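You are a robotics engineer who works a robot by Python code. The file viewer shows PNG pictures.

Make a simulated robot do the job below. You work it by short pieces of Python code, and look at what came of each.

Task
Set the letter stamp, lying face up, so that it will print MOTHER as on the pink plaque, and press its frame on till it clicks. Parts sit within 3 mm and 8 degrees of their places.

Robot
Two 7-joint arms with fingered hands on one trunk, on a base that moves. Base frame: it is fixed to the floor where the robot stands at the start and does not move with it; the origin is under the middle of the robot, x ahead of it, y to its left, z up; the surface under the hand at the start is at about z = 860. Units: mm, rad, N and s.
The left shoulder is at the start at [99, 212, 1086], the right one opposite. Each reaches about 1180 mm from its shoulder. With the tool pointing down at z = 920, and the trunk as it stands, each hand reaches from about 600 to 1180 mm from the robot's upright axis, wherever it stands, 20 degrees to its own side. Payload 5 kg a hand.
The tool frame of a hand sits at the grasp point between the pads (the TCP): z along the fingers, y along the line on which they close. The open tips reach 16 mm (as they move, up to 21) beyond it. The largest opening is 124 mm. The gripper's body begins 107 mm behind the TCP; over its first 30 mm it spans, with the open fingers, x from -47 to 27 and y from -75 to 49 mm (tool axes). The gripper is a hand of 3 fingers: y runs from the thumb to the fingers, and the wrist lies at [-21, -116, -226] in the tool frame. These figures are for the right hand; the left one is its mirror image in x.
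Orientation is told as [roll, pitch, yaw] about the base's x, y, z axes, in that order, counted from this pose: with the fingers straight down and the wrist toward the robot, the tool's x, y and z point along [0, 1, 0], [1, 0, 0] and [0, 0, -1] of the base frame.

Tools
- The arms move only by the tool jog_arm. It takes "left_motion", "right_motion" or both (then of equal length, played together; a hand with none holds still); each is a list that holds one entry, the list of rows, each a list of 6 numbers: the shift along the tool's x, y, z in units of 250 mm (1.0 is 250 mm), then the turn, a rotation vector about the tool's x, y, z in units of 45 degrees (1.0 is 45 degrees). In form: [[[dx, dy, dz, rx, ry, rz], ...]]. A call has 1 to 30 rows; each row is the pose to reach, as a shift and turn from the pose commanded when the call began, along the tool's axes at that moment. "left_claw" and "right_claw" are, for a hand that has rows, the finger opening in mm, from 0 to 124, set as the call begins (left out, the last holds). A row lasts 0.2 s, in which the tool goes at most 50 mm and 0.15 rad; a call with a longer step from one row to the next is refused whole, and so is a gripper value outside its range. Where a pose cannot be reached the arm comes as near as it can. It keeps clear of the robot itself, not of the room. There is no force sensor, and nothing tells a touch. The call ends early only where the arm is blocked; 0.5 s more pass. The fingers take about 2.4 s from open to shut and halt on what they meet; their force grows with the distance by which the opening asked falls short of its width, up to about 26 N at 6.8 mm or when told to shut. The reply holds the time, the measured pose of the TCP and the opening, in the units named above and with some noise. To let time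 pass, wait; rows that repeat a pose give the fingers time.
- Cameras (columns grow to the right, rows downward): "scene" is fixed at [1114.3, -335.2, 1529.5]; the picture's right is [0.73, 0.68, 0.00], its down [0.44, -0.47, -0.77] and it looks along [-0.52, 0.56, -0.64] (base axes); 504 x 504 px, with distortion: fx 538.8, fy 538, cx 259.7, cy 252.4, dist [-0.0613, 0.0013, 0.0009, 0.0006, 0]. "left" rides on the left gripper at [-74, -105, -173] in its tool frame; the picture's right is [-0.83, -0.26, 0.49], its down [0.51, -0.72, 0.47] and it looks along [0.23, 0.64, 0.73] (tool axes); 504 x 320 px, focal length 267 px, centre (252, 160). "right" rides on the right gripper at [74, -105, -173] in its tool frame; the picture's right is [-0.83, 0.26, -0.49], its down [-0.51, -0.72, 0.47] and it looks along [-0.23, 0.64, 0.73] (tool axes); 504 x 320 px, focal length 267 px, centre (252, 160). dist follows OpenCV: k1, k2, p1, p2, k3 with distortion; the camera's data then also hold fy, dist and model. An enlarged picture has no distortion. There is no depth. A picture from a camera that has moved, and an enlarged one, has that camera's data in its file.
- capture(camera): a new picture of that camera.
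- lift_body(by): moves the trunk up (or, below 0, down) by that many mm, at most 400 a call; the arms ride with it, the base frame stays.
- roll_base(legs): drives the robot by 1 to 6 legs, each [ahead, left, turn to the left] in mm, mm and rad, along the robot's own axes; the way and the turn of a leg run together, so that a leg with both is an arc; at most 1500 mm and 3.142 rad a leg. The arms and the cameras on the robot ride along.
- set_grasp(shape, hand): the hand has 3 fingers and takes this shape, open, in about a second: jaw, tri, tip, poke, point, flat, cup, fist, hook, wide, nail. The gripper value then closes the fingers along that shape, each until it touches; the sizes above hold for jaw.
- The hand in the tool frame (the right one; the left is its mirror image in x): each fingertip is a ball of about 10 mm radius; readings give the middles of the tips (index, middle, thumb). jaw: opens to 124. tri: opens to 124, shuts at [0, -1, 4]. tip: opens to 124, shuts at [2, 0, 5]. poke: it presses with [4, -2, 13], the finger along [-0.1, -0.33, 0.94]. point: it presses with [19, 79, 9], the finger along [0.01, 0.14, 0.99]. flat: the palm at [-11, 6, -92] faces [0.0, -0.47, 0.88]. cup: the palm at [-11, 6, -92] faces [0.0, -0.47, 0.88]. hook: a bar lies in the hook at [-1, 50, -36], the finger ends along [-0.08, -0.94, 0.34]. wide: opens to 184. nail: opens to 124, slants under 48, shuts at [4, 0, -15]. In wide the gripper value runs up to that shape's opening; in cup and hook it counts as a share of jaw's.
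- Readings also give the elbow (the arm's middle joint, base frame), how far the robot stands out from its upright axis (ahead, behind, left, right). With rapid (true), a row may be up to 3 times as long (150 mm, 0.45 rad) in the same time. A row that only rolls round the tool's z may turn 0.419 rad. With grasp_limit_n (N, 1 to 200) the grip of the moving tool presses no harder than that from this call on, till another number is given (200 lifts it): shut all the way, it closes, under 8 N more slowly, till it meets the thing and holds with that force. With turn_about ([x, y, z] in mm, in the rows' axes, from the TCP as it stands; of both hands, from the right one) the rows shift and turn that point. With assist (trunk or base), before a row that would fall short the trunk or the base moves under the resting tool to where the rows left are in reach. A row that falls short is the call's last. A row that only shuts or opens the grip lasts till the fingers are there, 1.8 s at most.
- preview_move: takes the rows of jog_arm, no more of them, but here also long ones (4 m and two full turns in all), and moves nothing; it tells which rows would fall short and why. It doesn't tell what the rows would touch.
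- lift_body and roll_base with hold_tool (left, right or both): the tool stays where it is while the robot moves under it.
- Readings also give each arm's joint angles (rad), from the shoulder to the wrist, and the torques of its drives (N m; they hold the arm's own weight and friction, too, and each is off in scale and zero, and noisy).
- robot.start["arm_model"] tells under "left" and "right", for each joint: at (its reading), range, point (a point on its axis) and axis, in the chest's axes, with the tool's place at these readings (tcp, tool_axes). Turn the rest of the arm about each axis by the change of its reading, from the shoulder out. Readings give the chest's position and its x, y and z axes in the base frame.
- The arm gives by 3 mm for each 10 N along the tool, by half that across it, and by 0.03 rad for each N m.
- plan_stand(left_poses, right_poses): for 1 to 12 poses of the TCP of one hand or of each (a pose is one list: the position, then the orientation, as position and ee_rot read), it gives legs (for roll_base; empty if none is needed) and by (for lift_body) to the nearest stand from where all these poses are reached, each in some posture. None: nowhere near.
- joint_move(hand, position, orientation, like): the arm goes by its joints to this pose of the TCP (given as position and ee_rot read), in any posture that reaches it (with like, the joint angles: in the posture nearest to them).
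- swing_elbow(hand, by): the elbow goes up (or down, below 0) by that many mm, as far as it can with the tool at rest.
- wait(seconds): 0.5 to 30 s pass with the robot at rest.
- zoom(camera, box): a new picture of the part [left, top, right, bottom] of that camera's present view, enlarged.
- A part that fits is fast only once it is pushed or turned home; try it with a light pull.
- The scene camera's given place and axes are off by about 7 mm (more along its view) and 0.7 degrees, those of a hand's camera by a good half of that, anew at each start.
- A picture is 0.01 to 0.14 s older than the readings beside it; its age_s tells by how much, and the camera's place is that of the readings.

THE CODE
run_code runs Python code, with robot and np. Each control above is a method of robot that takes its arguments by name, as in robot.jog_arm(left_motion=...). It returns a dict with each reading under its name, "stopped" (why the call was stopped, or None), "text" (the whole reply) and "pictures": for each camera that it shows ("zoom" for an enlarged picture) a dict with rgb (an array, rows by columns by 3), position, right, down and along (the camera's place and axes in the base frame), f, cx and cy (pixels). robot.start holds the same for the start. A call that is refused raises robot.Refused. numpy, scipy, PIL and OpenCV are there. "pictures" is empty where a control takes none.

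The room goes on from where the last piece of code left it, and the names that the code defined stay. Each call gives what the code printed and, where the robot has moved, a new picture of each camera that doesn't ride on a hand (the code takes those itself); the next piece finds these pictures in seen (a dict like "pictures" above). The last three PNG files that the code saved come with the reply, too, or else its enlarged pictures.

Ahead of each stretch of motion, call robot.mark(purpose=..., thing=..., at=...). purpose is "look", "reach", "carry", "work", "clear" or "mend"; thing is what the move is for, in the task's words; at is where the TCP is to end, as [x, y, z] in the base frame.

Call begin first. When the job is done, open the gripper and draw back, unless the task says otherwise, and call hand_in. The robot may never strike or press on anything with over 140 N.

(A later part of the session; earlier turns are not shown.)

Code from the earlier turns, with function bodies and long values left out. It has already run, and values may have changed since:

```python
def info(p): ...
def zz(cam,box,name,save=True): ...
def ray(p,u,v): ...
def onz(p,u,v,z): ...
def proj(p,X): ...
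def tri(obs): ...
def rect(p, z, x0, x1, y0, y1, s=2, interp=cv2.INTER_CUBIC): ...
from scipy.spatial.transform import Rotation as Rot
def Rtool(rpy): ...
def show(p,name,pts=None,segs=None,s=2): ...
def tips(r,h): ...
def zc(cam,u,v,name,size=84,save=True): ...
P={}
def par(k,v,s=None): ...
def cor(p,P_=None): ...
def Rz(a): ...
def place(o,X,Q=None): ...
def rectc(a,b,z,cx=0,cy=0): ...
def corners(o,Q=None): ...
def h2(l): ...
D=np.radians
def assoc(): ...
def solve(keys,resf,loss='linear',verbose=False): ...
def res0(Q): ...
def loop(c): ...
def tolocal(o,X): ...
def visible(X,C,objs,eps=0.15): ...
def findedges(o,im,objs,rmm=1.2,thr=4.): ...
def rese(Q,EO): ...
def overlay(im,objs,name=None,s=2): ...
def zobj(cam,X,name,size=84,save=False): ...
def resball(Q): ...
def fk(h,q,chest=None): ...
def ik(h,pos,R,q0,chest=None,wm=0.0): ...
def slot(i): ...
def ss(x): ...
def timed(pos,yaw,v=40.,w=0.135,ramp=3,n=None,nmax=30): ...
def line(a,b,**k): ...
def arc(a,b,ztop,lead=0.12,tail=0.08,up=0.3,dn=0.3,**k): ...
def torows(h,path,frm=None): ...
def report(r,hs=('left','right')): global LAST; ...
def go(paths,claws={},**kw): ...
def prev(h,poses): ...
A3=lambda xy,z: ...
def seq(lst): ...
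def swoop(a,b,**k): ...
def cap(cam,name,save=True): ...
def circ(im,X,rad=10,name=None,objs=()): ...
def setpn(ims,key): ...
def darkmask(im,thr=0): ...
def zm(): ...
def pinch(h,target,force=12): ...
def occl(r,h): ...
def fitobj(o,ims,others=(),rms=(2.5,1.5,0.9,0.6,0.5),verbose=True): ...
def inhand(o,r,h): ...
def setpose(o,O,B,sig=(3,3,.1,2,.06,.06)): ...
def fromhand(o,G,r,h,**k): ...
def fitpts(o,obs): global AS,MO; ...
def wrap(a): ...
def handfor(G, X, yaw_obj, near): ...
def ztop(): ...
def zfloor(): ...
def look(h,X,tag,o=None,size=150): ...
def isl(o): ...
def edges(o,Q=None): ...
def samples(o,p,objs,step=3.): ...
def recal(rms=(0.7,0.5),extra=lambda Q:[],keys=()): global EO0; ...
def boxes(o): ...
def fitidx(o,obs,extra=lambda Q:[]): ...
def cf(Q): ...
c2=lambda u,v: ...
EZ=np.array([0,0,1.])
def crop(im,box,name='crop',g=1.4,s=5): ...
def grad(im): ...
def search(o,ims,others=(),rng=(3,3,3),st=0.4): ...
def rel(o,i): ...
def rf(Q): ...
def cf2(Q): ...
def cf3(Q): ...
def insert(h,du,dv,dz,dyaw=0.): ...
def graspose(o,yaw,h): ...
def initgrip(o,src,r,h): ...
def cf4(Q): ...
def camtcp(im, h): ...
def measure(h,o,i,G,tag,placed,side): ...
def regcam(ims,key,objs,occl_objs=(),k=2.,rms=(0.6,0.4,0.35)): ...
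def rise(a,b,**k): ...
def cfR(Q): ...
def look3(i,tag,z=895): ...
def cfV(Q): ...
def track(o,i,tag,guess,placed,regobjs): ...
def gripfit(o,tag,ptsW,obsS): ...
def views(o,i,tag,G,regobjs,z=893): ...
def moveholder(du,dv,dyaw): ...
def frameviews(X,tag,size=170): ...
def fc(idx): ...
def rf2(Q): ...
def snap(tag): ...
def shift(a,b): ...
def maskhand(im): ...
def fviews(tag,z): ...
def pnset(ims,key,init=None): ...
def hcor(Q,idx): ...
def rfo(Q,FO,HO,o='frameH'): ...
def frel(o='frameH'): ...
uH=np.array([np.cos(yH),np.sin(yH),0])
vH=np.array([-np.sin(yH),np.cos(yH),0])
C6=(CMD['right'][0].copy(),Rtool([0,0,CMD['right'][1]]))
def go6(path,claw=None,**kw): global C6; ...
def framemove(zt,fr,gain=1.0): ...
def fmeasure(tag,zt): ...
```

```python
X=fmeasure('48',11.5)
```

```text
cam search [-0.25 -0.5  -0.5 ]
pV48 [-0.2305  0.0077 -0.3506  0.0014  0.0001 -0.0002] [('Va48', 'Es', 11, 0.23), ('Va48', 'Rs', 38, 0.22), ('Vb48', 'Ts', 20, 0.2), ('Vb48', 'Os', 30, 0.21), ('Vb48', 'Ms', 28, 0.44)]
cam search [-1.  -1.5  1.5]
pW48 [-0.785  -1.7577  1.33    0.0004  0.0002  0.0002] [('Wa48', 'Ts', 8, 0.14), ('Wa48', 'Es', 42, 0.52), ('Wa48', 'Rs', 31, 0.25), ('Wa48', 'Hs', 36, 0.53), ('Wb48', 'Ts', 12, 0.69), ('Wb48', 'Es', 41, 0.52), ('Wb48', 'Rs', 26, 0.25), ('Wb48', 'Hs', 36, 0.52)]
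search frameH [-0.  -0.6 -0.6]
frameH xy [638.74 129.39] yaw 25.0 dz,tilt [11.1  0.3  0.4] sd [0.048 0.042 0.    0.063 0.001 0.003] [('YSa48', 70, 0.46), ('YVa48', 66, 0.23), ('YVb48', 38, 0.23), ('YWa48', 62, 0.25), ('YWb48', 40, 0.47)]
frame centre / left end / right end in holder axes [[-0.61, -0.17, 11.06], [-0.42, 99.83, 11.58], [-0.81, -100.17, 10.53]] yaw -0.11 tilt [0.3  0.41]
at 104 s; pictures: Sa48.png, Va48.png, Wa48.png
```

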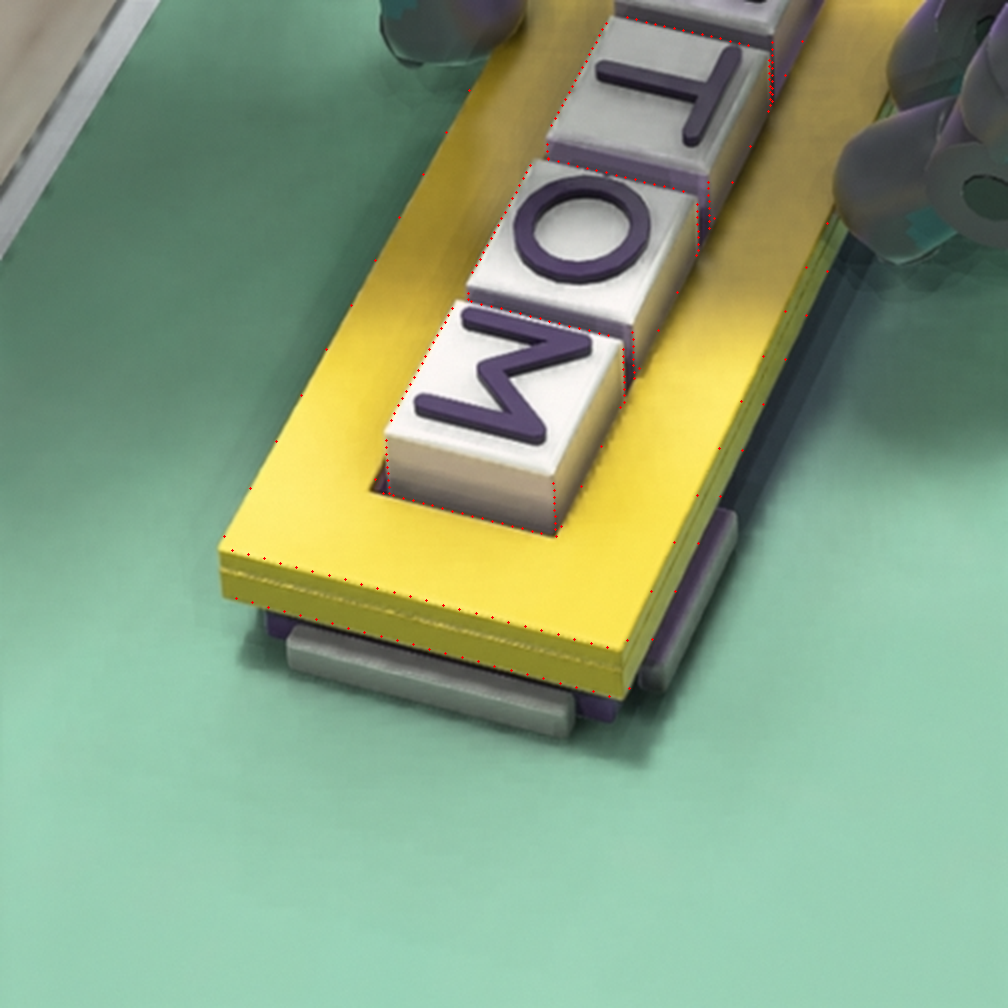

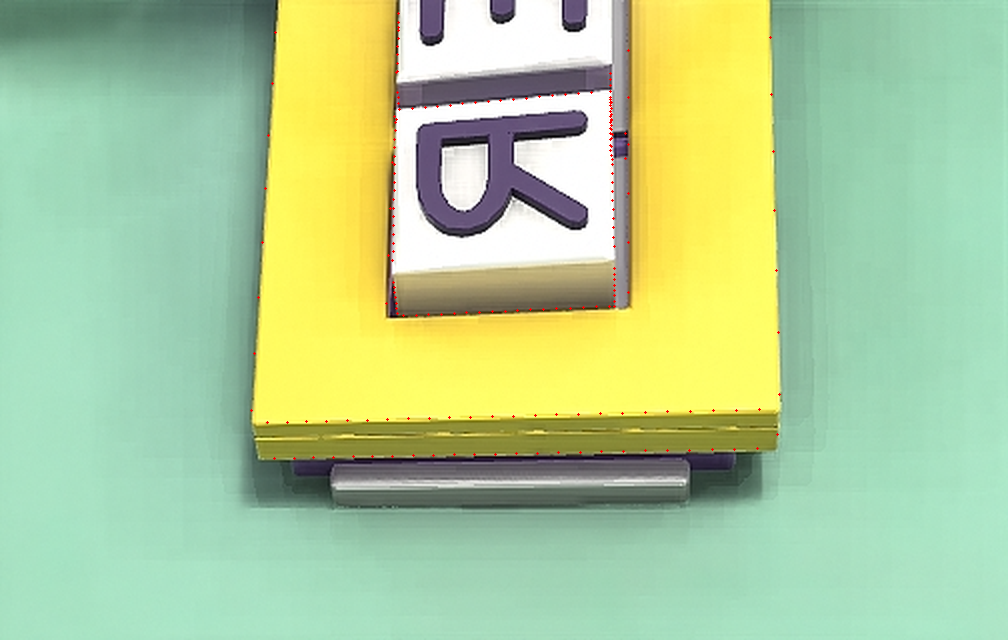

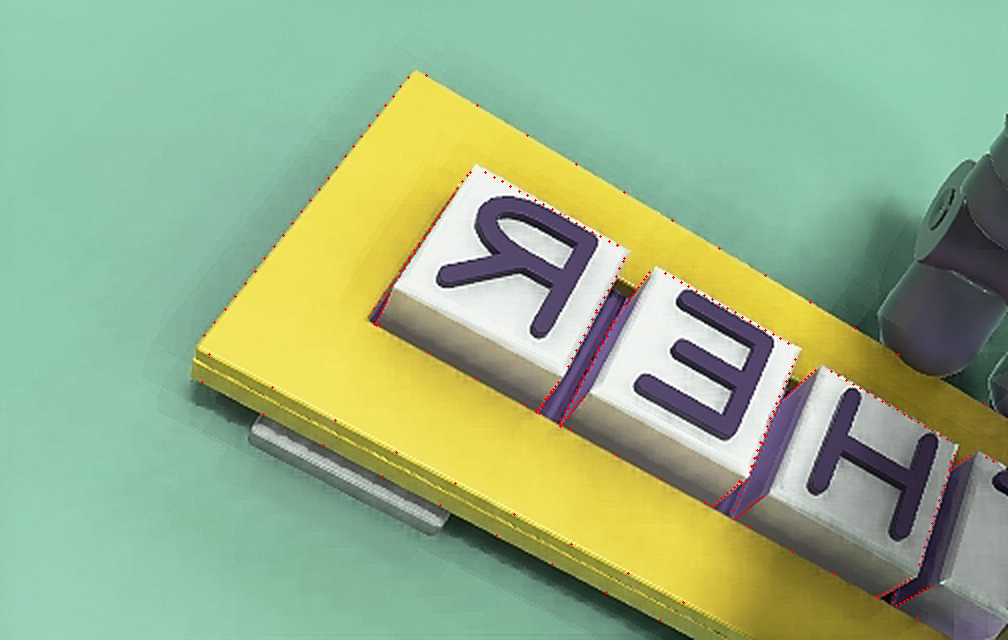

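```python
robot.mark(purpose='work',thing='frame',at=[float(x) for x in C6[0]-1.8*EZ])
Cp0=(C6[0].copy(),C6[1].copy()); dR=Rot.from_rotvec(-D(0.2)*uH-D(0.3)*vH).as_matrix()
r=go6([(Cp0[0]+0.2*uH-z*EZ,dR@Cp0[1]) for z in (1.5,3,4.8)])
```

```text
right pos [641.2, 129.7, 897.4] err [ 0.6 -0.2  3.2] rot [0.017, 0.006, 0.446] cmd yaw 0.450 grip 52.6 tips [[7.8, 34.6, 4.9], [-15.2, 35.1, 5.2], [-0.1, -38.9, 3.4]]
   q [2.485, 0.424, -1.784, 2.089, 1.114, -1.154, 1.381] tau [45.64, 0.29, 9.88, -5.26, -0.82, 0.12, -0.12]
t 104.6 stopped None chest [81.7, 0.1, 1099.8]
at 105 s; pictures: scene
```

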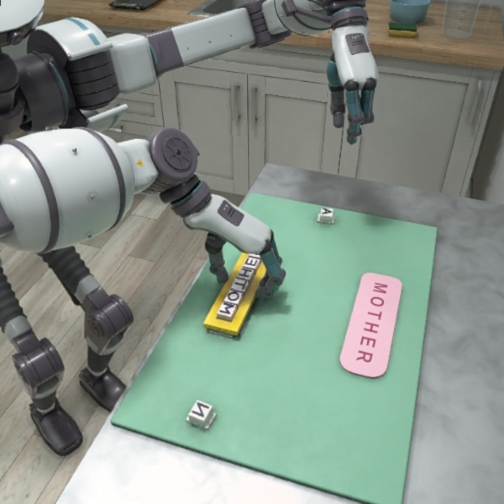

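```python
X=fmeasure('49',10)
```

```text
cam search [-0.25 -0.5  -0.5 ]
pV49 [-0.295   0.1084 -0.3426  0.0015  0.0001 -0.    ] [('Va49', 'Es', 10, 0.45), ('Va49', 'Rs', 36, 0.22), ('Vb49', 'Ts', 20, 0.22), ('Vb49', 'Os', 30, 0.22), ('Vb49', 'Ms', 27, 0.23)]
cam search [-1.25 -1.25  1.  ]
pW49 [-1.5228 -1.1292  1.4973  0.0003 -0.0001  0.0002] [('Wa49', 'Ts', 9, 0.27), ('Wa49', 'Es', 43, 0.52), ('Wa49', 'Rs', 31, 0.23), ('Wa49', 'Hs', 36, 0.27), ('Wb49', 'Ts', 13, 0.53), ('Wb49', 'Es', 42, 0.51), ('Wb49', 'Rs', 23, 0.23), ('Wb49', 'Hs', 35, 0.26)]
search frameH [-0.3 -0.3 -0.3]
frameH xy [638.92 129.93] yaw 24.9 dz,tilt [9.9 0.3 0.3] sd [0.047 0.042 0.    0.061 0.001 0.003] [('YSa49', 68, 0.43), ('YVa49', 66, 0.22), ('YVb49', 41, 0.22), ('YWa49', 63, 0.23), ('YWb49', 39, 0.25)]
frame centre / left end / right end in holder axes [[-0.22, 0.24, 9.91], [0.05, 100.24, 10.44], [-0.5, -99.76, 9.39]] yaw -0.16 tilt [0.3 0.3]
at 105 s; pictures: Sa49.png, Va49.png, Wa49.png
```

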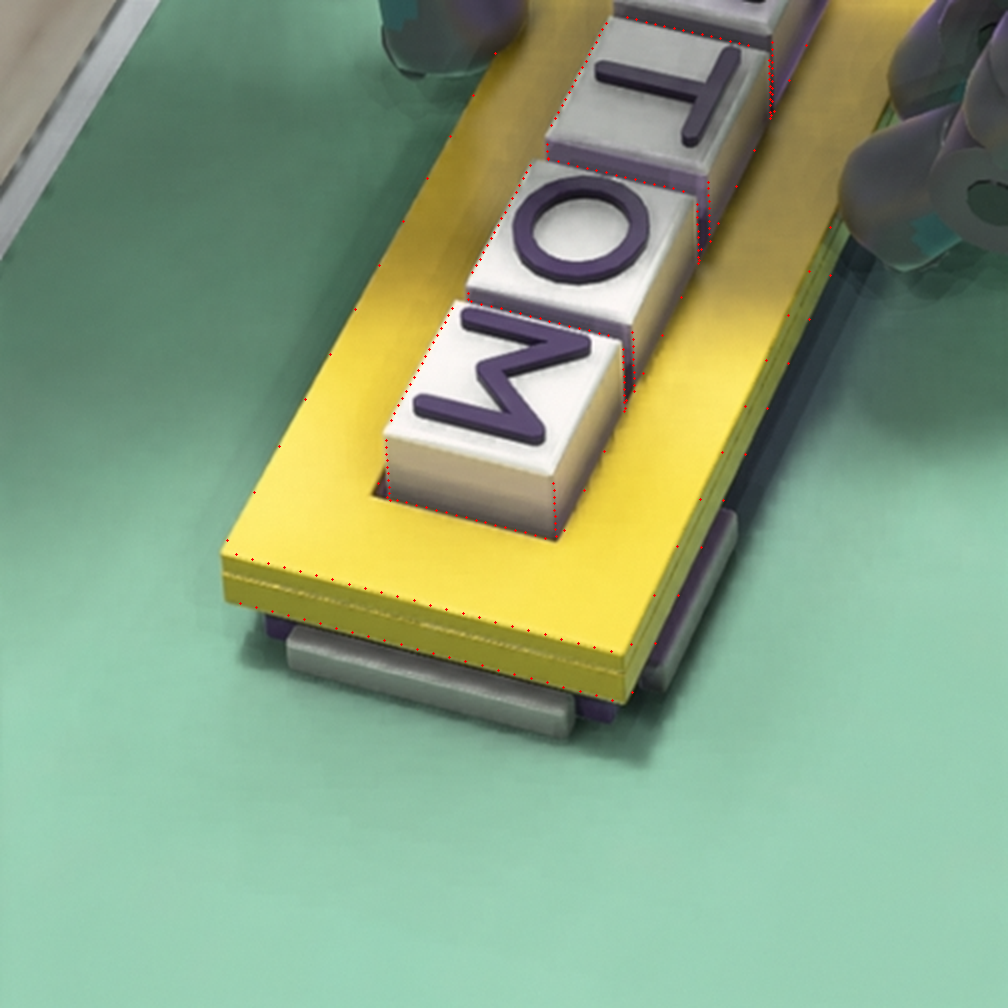

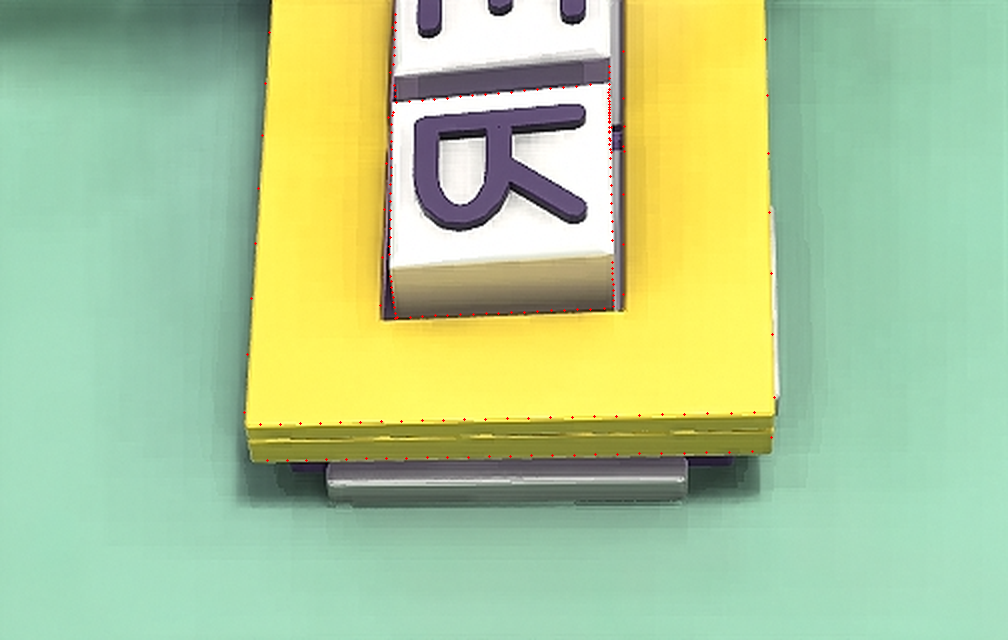

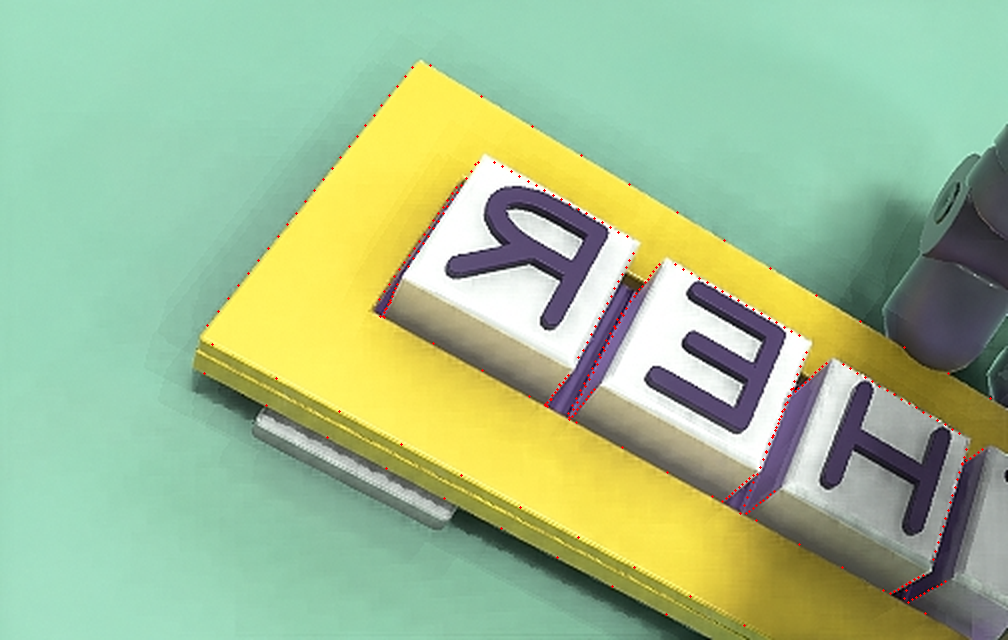

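```python
from PIL import Image
a=robot.capture(camera='scene')['pictures']['scene']; Image.fromarray(a['rgb']).resize((1008,1008),Image.LANCZOS).save('c_scene.png')
zobj('scene',[639.2,129.8,890],'cz1',size=130,save=True)
zobj('left',[639.2,129.8,890],'cz2',size=130,save=True)
```

```text
at 105 s; pictures: c_scene.png, cz1.png, cz2.png
```

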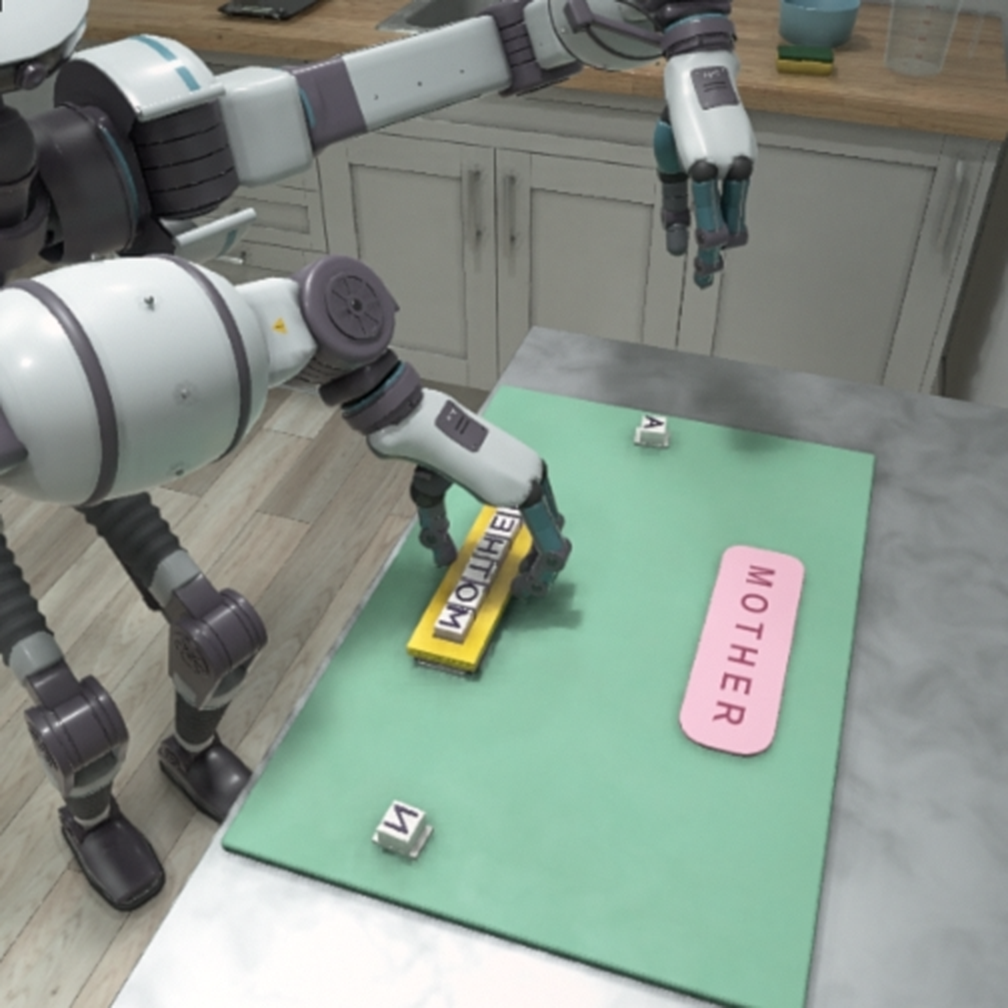

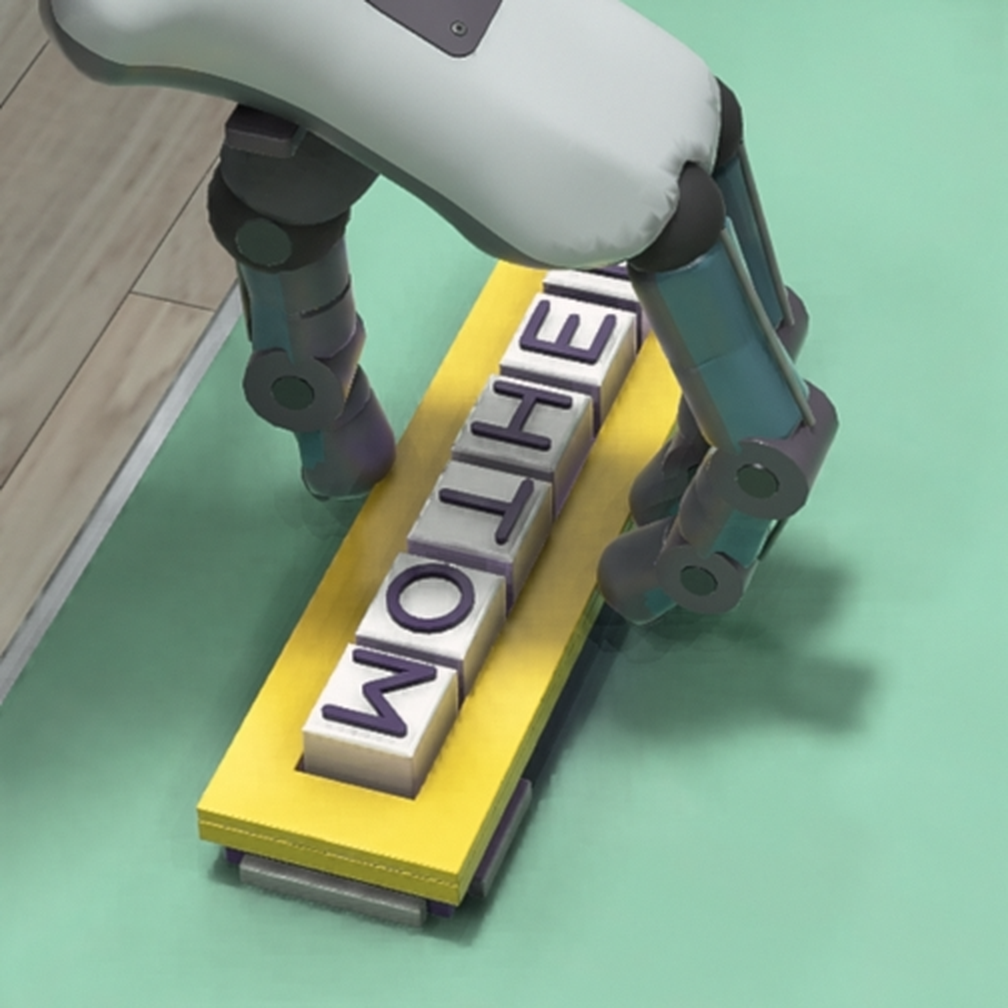

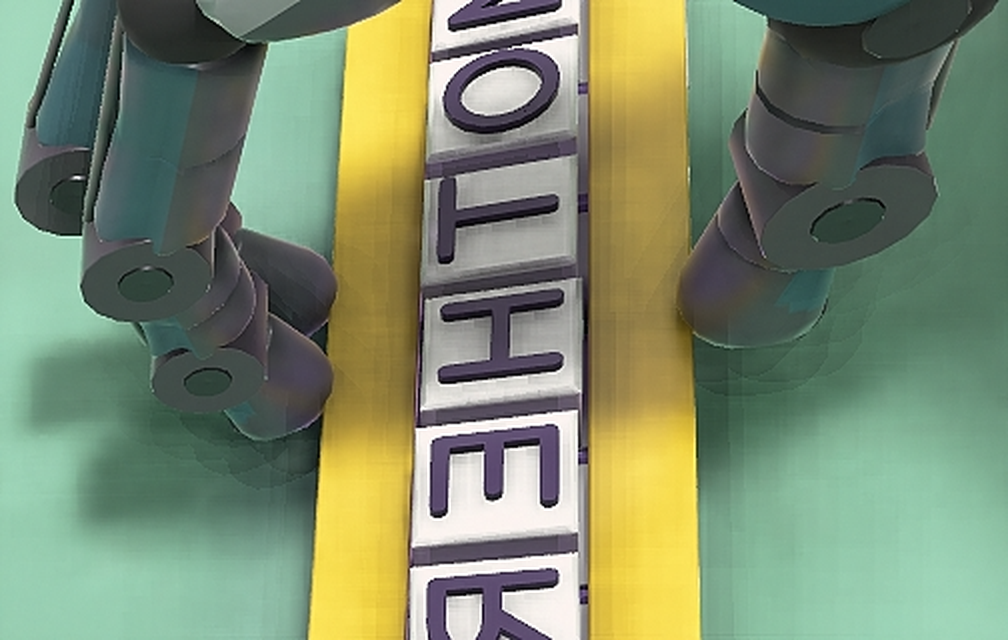

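```python
p0,Rq=C6
robot.mark(purpose='work',thing='frame',at=[float(p0[0]),float(p0[1]),float(p0[2]-9)])
r=go6([(p0-EZ*d,Rq) for d in (1.5,3.5,5.5,7.5,9)],grasp_limit_n=20)
X=fmeasure('50',9.5)
```

```text
right pos [641.4, 131.5, 892.4] err [0.8 1.6 7.2] rot [0.017, 0.0, 0.448] cmd yaw 0.450 grip 51.7 tips [[7.8, 34.1, 4.1], [-16.1, 35.1, 4.9], [-0.1, -38.9, 3.4]]
   q [2.501, 0.424, -1.794, 2.094, 1.112, -1.143, 1.389] tau [41.41, 0.98, 7.69, -5.61, -0.05, -0.57, 0.05]
t 106.0 stopped None chest [82.9, 0.2, 1095.1]
cam search [ 0.75  0.5  -0.5 ]
pV50 [ 0.8683  0.3075 -0.3059 -0.0007  0.0004 -0.0009] [('Va50', 'Es', 10, 0.23), ('Va50', 'Rs', 38, 0.23), ('Vb50', 'Ts', 21, 0.41), ('Vb50', 'Os', 30, 0.22), ('Vb50', 'Ms', 23, 0.43)]
cam search [-1.75 -1.25  1.  ]
pW50 [-1.7734 -1.0864  1.6586  0.0004 -0.0003  0.0003] [('Wa50', 'Ts', 7, 0.02), ('Wa50', 'Es', 43, 0.52), ('Wa50', 'Rs', 33, 0.24), ('Wa50', 'Hs', 35, 0.28), ('Wb50', 'Ts', 13, 0.28), ('Wb50', 'Es', 43, 0.74), ('Wb50', 'Rs', 25, 0.01), ('Wb50', 'Hs', 36, 0.28)]
search frameH [-0.  -0.   0.3]
frameH xy [638.93 129.93] yaw 24.9 dz,tilt [9.7 0.3 0.4] sd [0.048 0.046 0.    0.063 0.001 0.003] [('YSa50', 70, 0.46), ('YVa50', 66, 0.26), ('YVb50', 38, 0.43), ('YWa50', 64, 0.24), ('YWb50', 37, 0.47)]
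frame centre / left end / right end in holder axes [[-0.21, 0.24, 9.73], [0.03, 100.24, 10.23], [-0.46, -99.76, 9.23]] yaw -0.14 tilt [0.29 0.37]
at 106 s; pictures: scene, Sa50.png, Va50.png, Wa50.png
```

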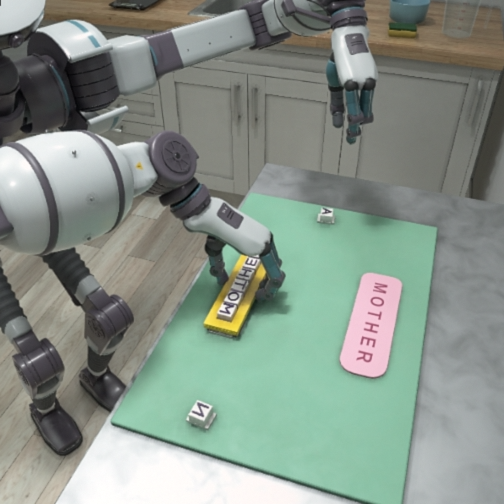

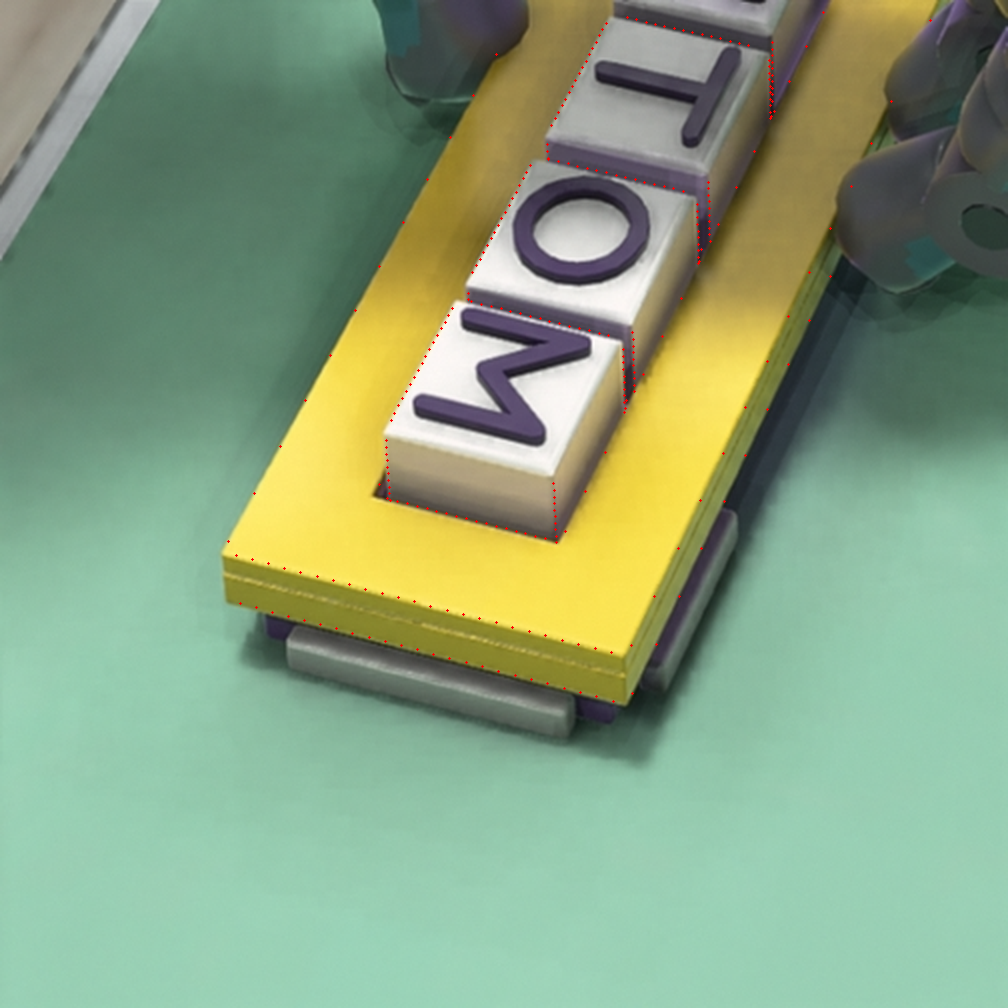

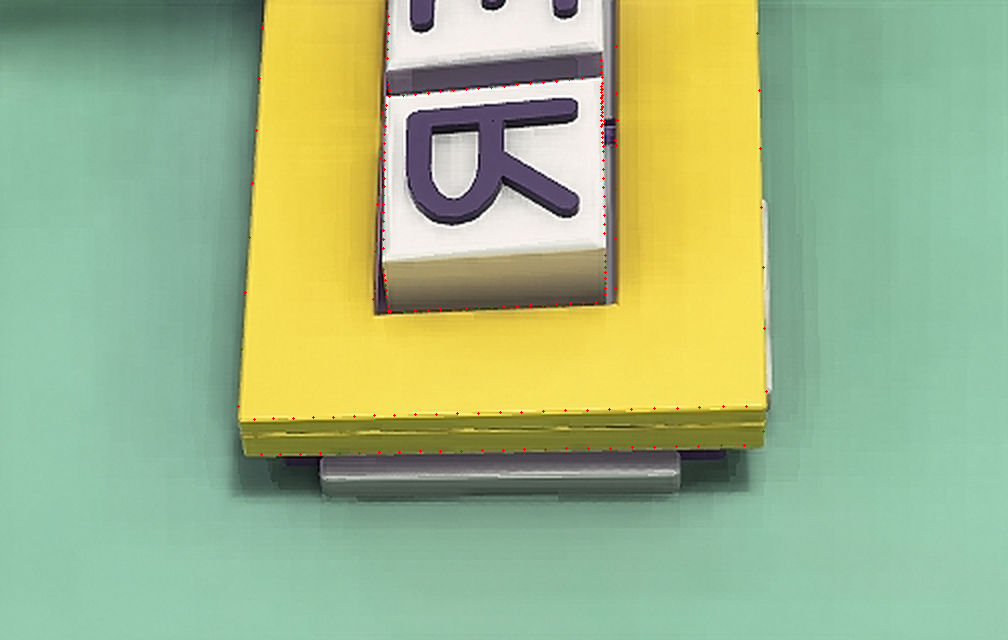

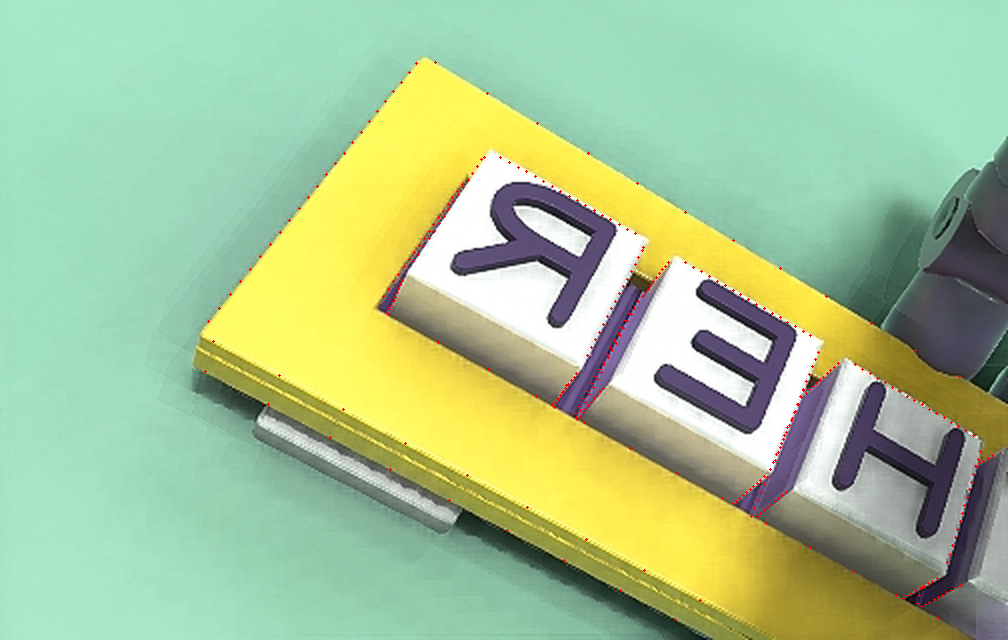

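```python
p0,Rq=C6
robot.mark(purpose='work',thing='frame',at=[float(p0[0]),float(p0[1]),float(p0[2]-4)])
r=go6([(p0-EZ*d,Rq) for d in (0.7,2.2,4)],claw=44,grasp_limit_n=30)
X=fmeasure('51',9.5)
```

```text
right pos [641.2, 131.4, 891.9] err [ 0.6  1.5 10.7] rot [0.018, -0.003, 0.447] cmd yaw 0.450 grip 50.4 tips [[7.8, 34.1, 4.1], [-15.4, 33.8, 5.3], [-0.3, -36.8, 2.8]]
   q [2.498, 0.424, -1.796, 2.094, 1.105, -1.145, 1.393] tau [37.21, 0.29, 6.27, -2.82, 0.47, -0.65, -0.42]
t 107.0 stopped None chest [82.0, -0.2, 1093.9]
cam search [ 1.25  1.25 -1.  ]
pV51 [ 0.7429  0.7951 -0.365   0.      0.0015  0.0009] [('Va51', 'Es', 9, 0.23), ('Va51', 'Rs', 37, 0.23), ('Vb51', 'Ts', 22, 0.41), ('Vb51', 'Os', 30, 0.22), ('Vb51', 'Ms', 22, 0.42)]
cam search [-2.  -1.   1.5]
pW51 [-1.4174 -1.4566  1.0967  0.0006 -0.0004 -0.    ] [('Wa51', 'Ts', 8, 0.3), ('Wa51', 'Es', 42, 0.52), ('Wa51', 'Rs', 34, 0.24), ('Wa51', 'Hs', 35, 0.29), ('Wb51', 'Ts', 12, 0.32), ('Wb51', 'Es', 43, 0.52), ('Wb51', 'Rs', 25, 0.24), ('Wb51', 'Hs', 36, 0.34)]
search frameH [-0.  -0.   0.3]
frameH xy [638.95 129.98] yaw 24.9 dz,tilt [9.8 0.3 0.4] sd [0.048 0.047 0.    0.065 0.001 0.003] [('YSa51', 69, 0.44), ('YVa51', 66, 0.25), ('YVb51', 38, 0.22), ('YWa51', 63, 0.25), ('YWb51', 33, 0.46)]
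frame centre / left end / right end in holder axes [[-0.18, 0.27, 9.77], [0.04, 100.27, 10.33], [-0.39, -99.73, 9.21]] yaw -0.12 tilt [0.32 0.38]
at 107 s; pictures: scene, Sa51.png, Va51.png, Wa51.png
```

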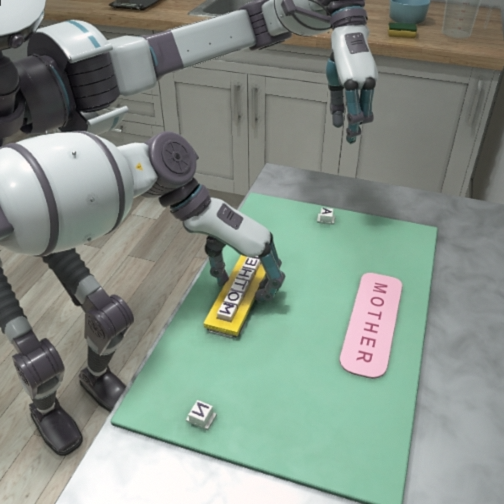

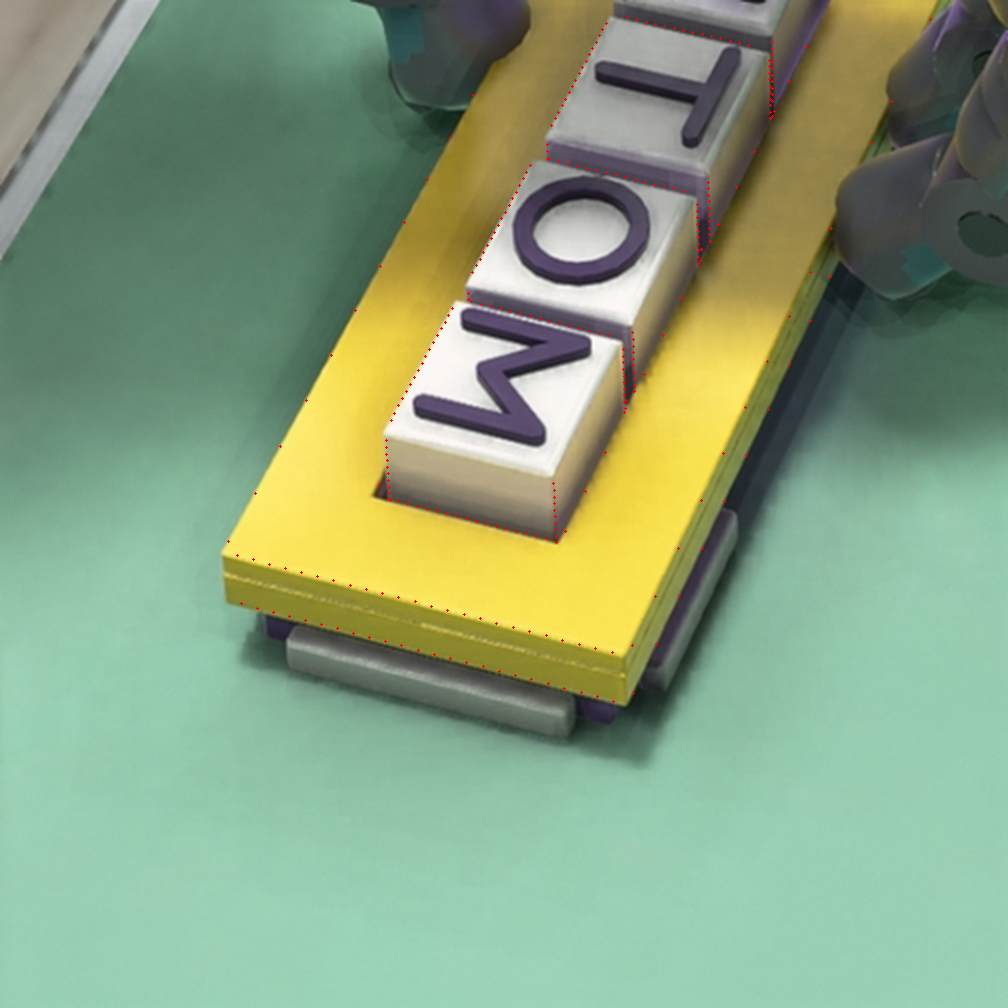

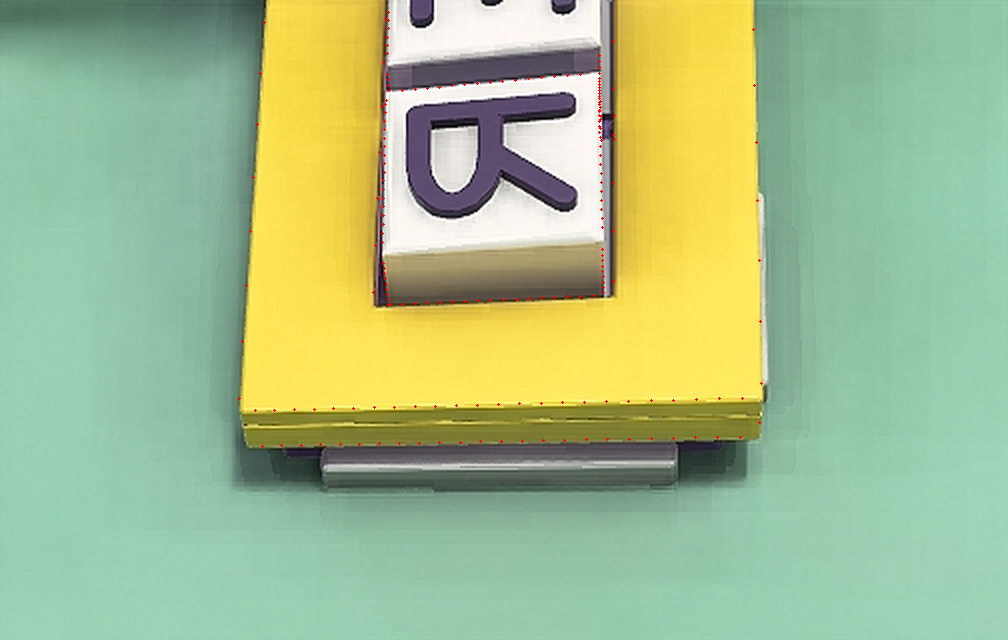

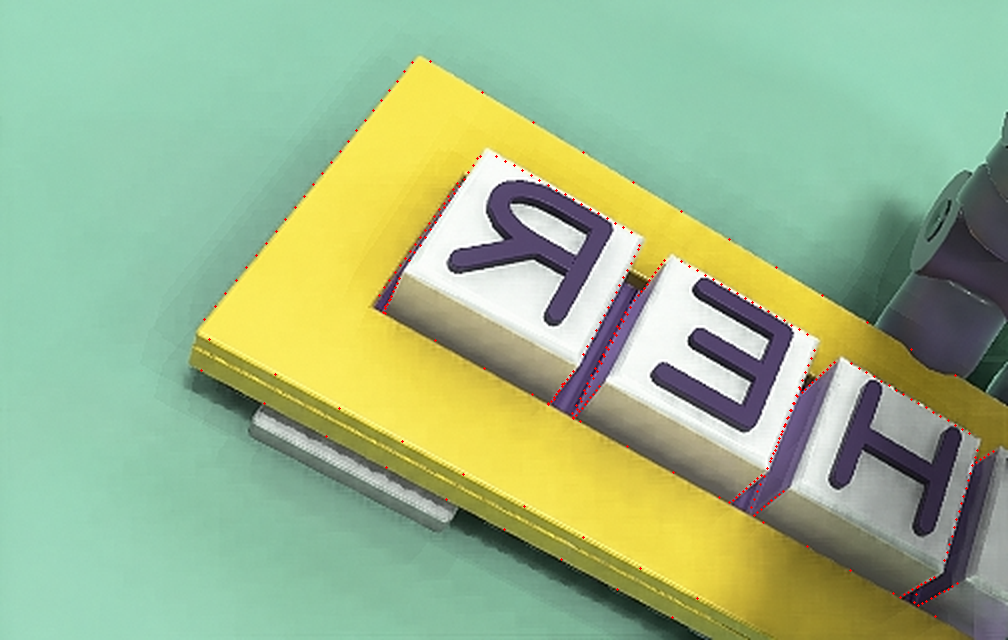

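```python
p0,Rq=C6
robot.mark(purpose='work',thing='frame',at=[641.0,130.0,895.0])
r=go6([(p0+EZ*d,Rq) for d in (4,8,11,13)])
c=A3(P['holder'],zm()+9.5)
for cam,nm,X,sz in [('scene','Sa52',c-78*vH,84),('left','Va52',c+85*vH,100),('right','Wa52',c+72*vH,200)]:
    zobj(cam,X,nm,sz,save=True)
```

```text
right pos [641.1, 130.6, 895.4] err [0.5 0.7 1.2] rot [0.016, 0.004, 0.445] cmd yaw 0.450 grip 49.2 tips [[9.3, 33.9, 5.0], [-14.9, 35.7, 4.7], [-0.3, -36.8, 2.8]]
   q [2.501, 0.424, -1.787, 2.091, 1.122, -1.152, 1.384] tau [50.05, -0.09, 13.39, -5.77, -1.4, 0.33, -0.12]
t 108.3 stopped None chest [82.9, -0.6, 1094.5]
at 108 s; pictures: scene, Sa52.png, Va52.png, Wa52.png
```

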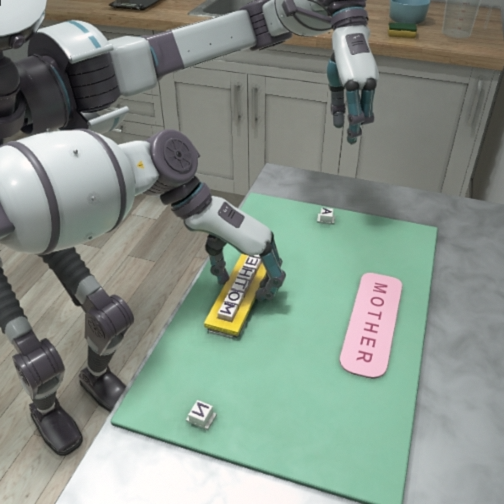

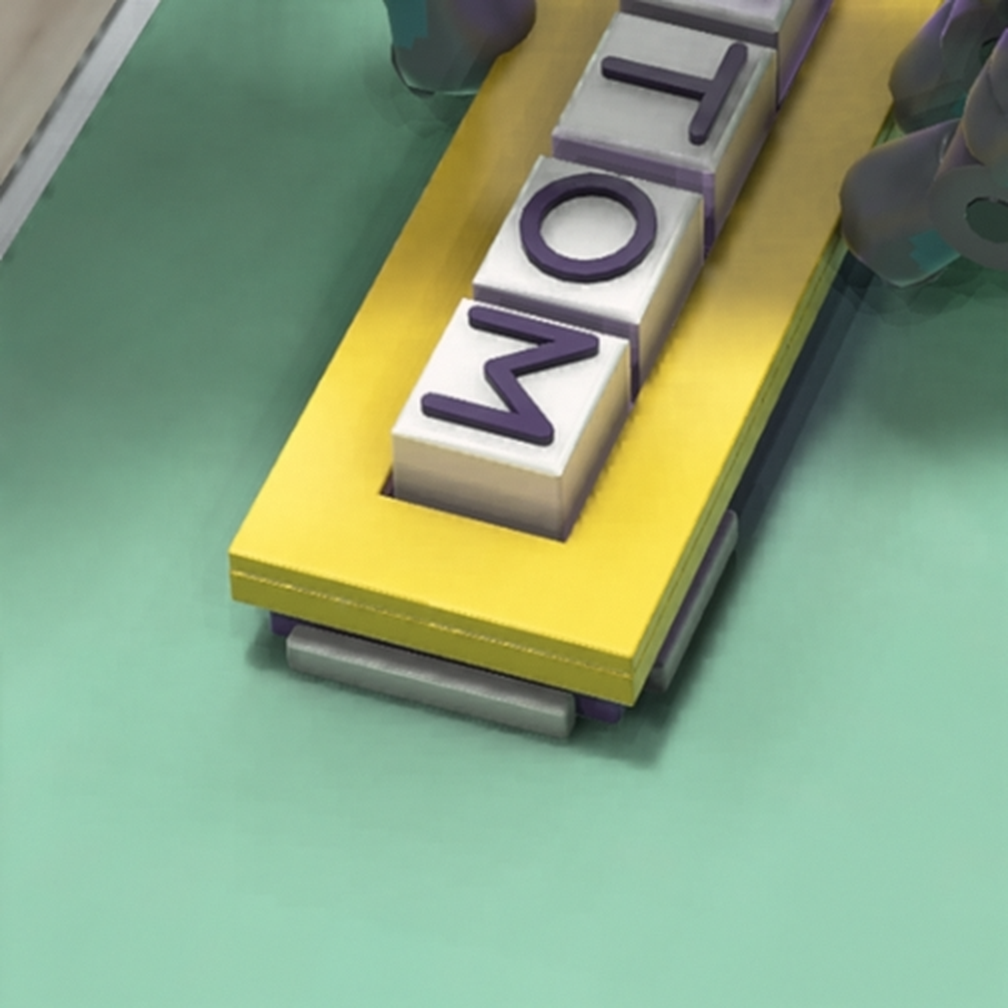

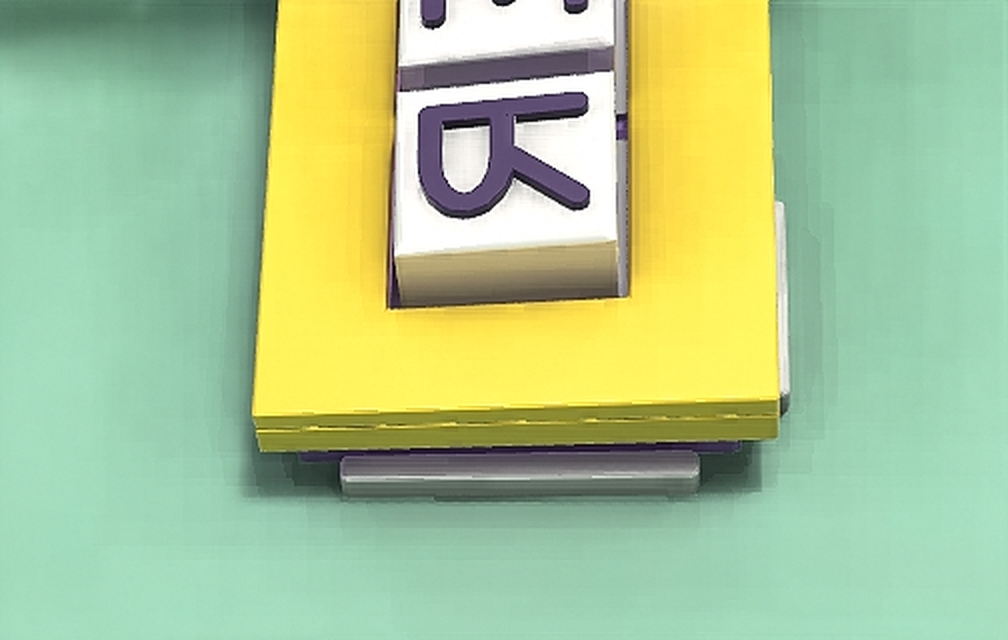

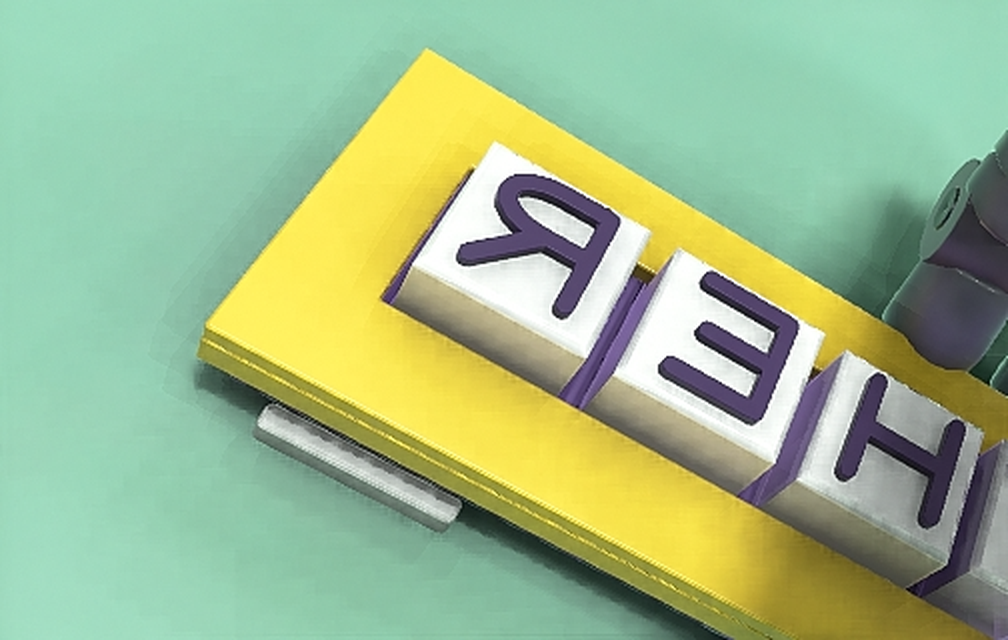

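```python
p0,Rq=C6
robot.mark(purpose='work',thing='frame',at=[641.0,130.0,898.3])
r=go6([(p0+EZ*d,Rq) for d in (1.5,3)])
for cam,nm,X,sz in [('scene','Sa53',c-78*vH,84),('left','Va53',c+85*vH,100),('right','Wa53',c+72*vH,200)]:
    zobj(cam,X,nm,sz,save=True)
```

```text
right pos [640.5, 130.8, 897.5] err [-0.1  0.9  0.3] rot [0.017, 0.003, 0.447] cmd yaw 0.450 grip 49.3 tips [[8.0, 34.2, 4.6], [-14.9, 35.7, 4.7], [-0.1, -37.3, 4.5]]
   q [2.503, 0.424, -1.784, 2.091, 1.127, -1.154, 1.379] tau [50.46, 1.35, 12.83, -6.26, -1.37, 0.33, -0.11]
t 109.2 stopped None chest [82.9, -0.6, 1094.5]
at 109 s; pictures: scene, Sa53.png, Va53.png, Wa53.png
```

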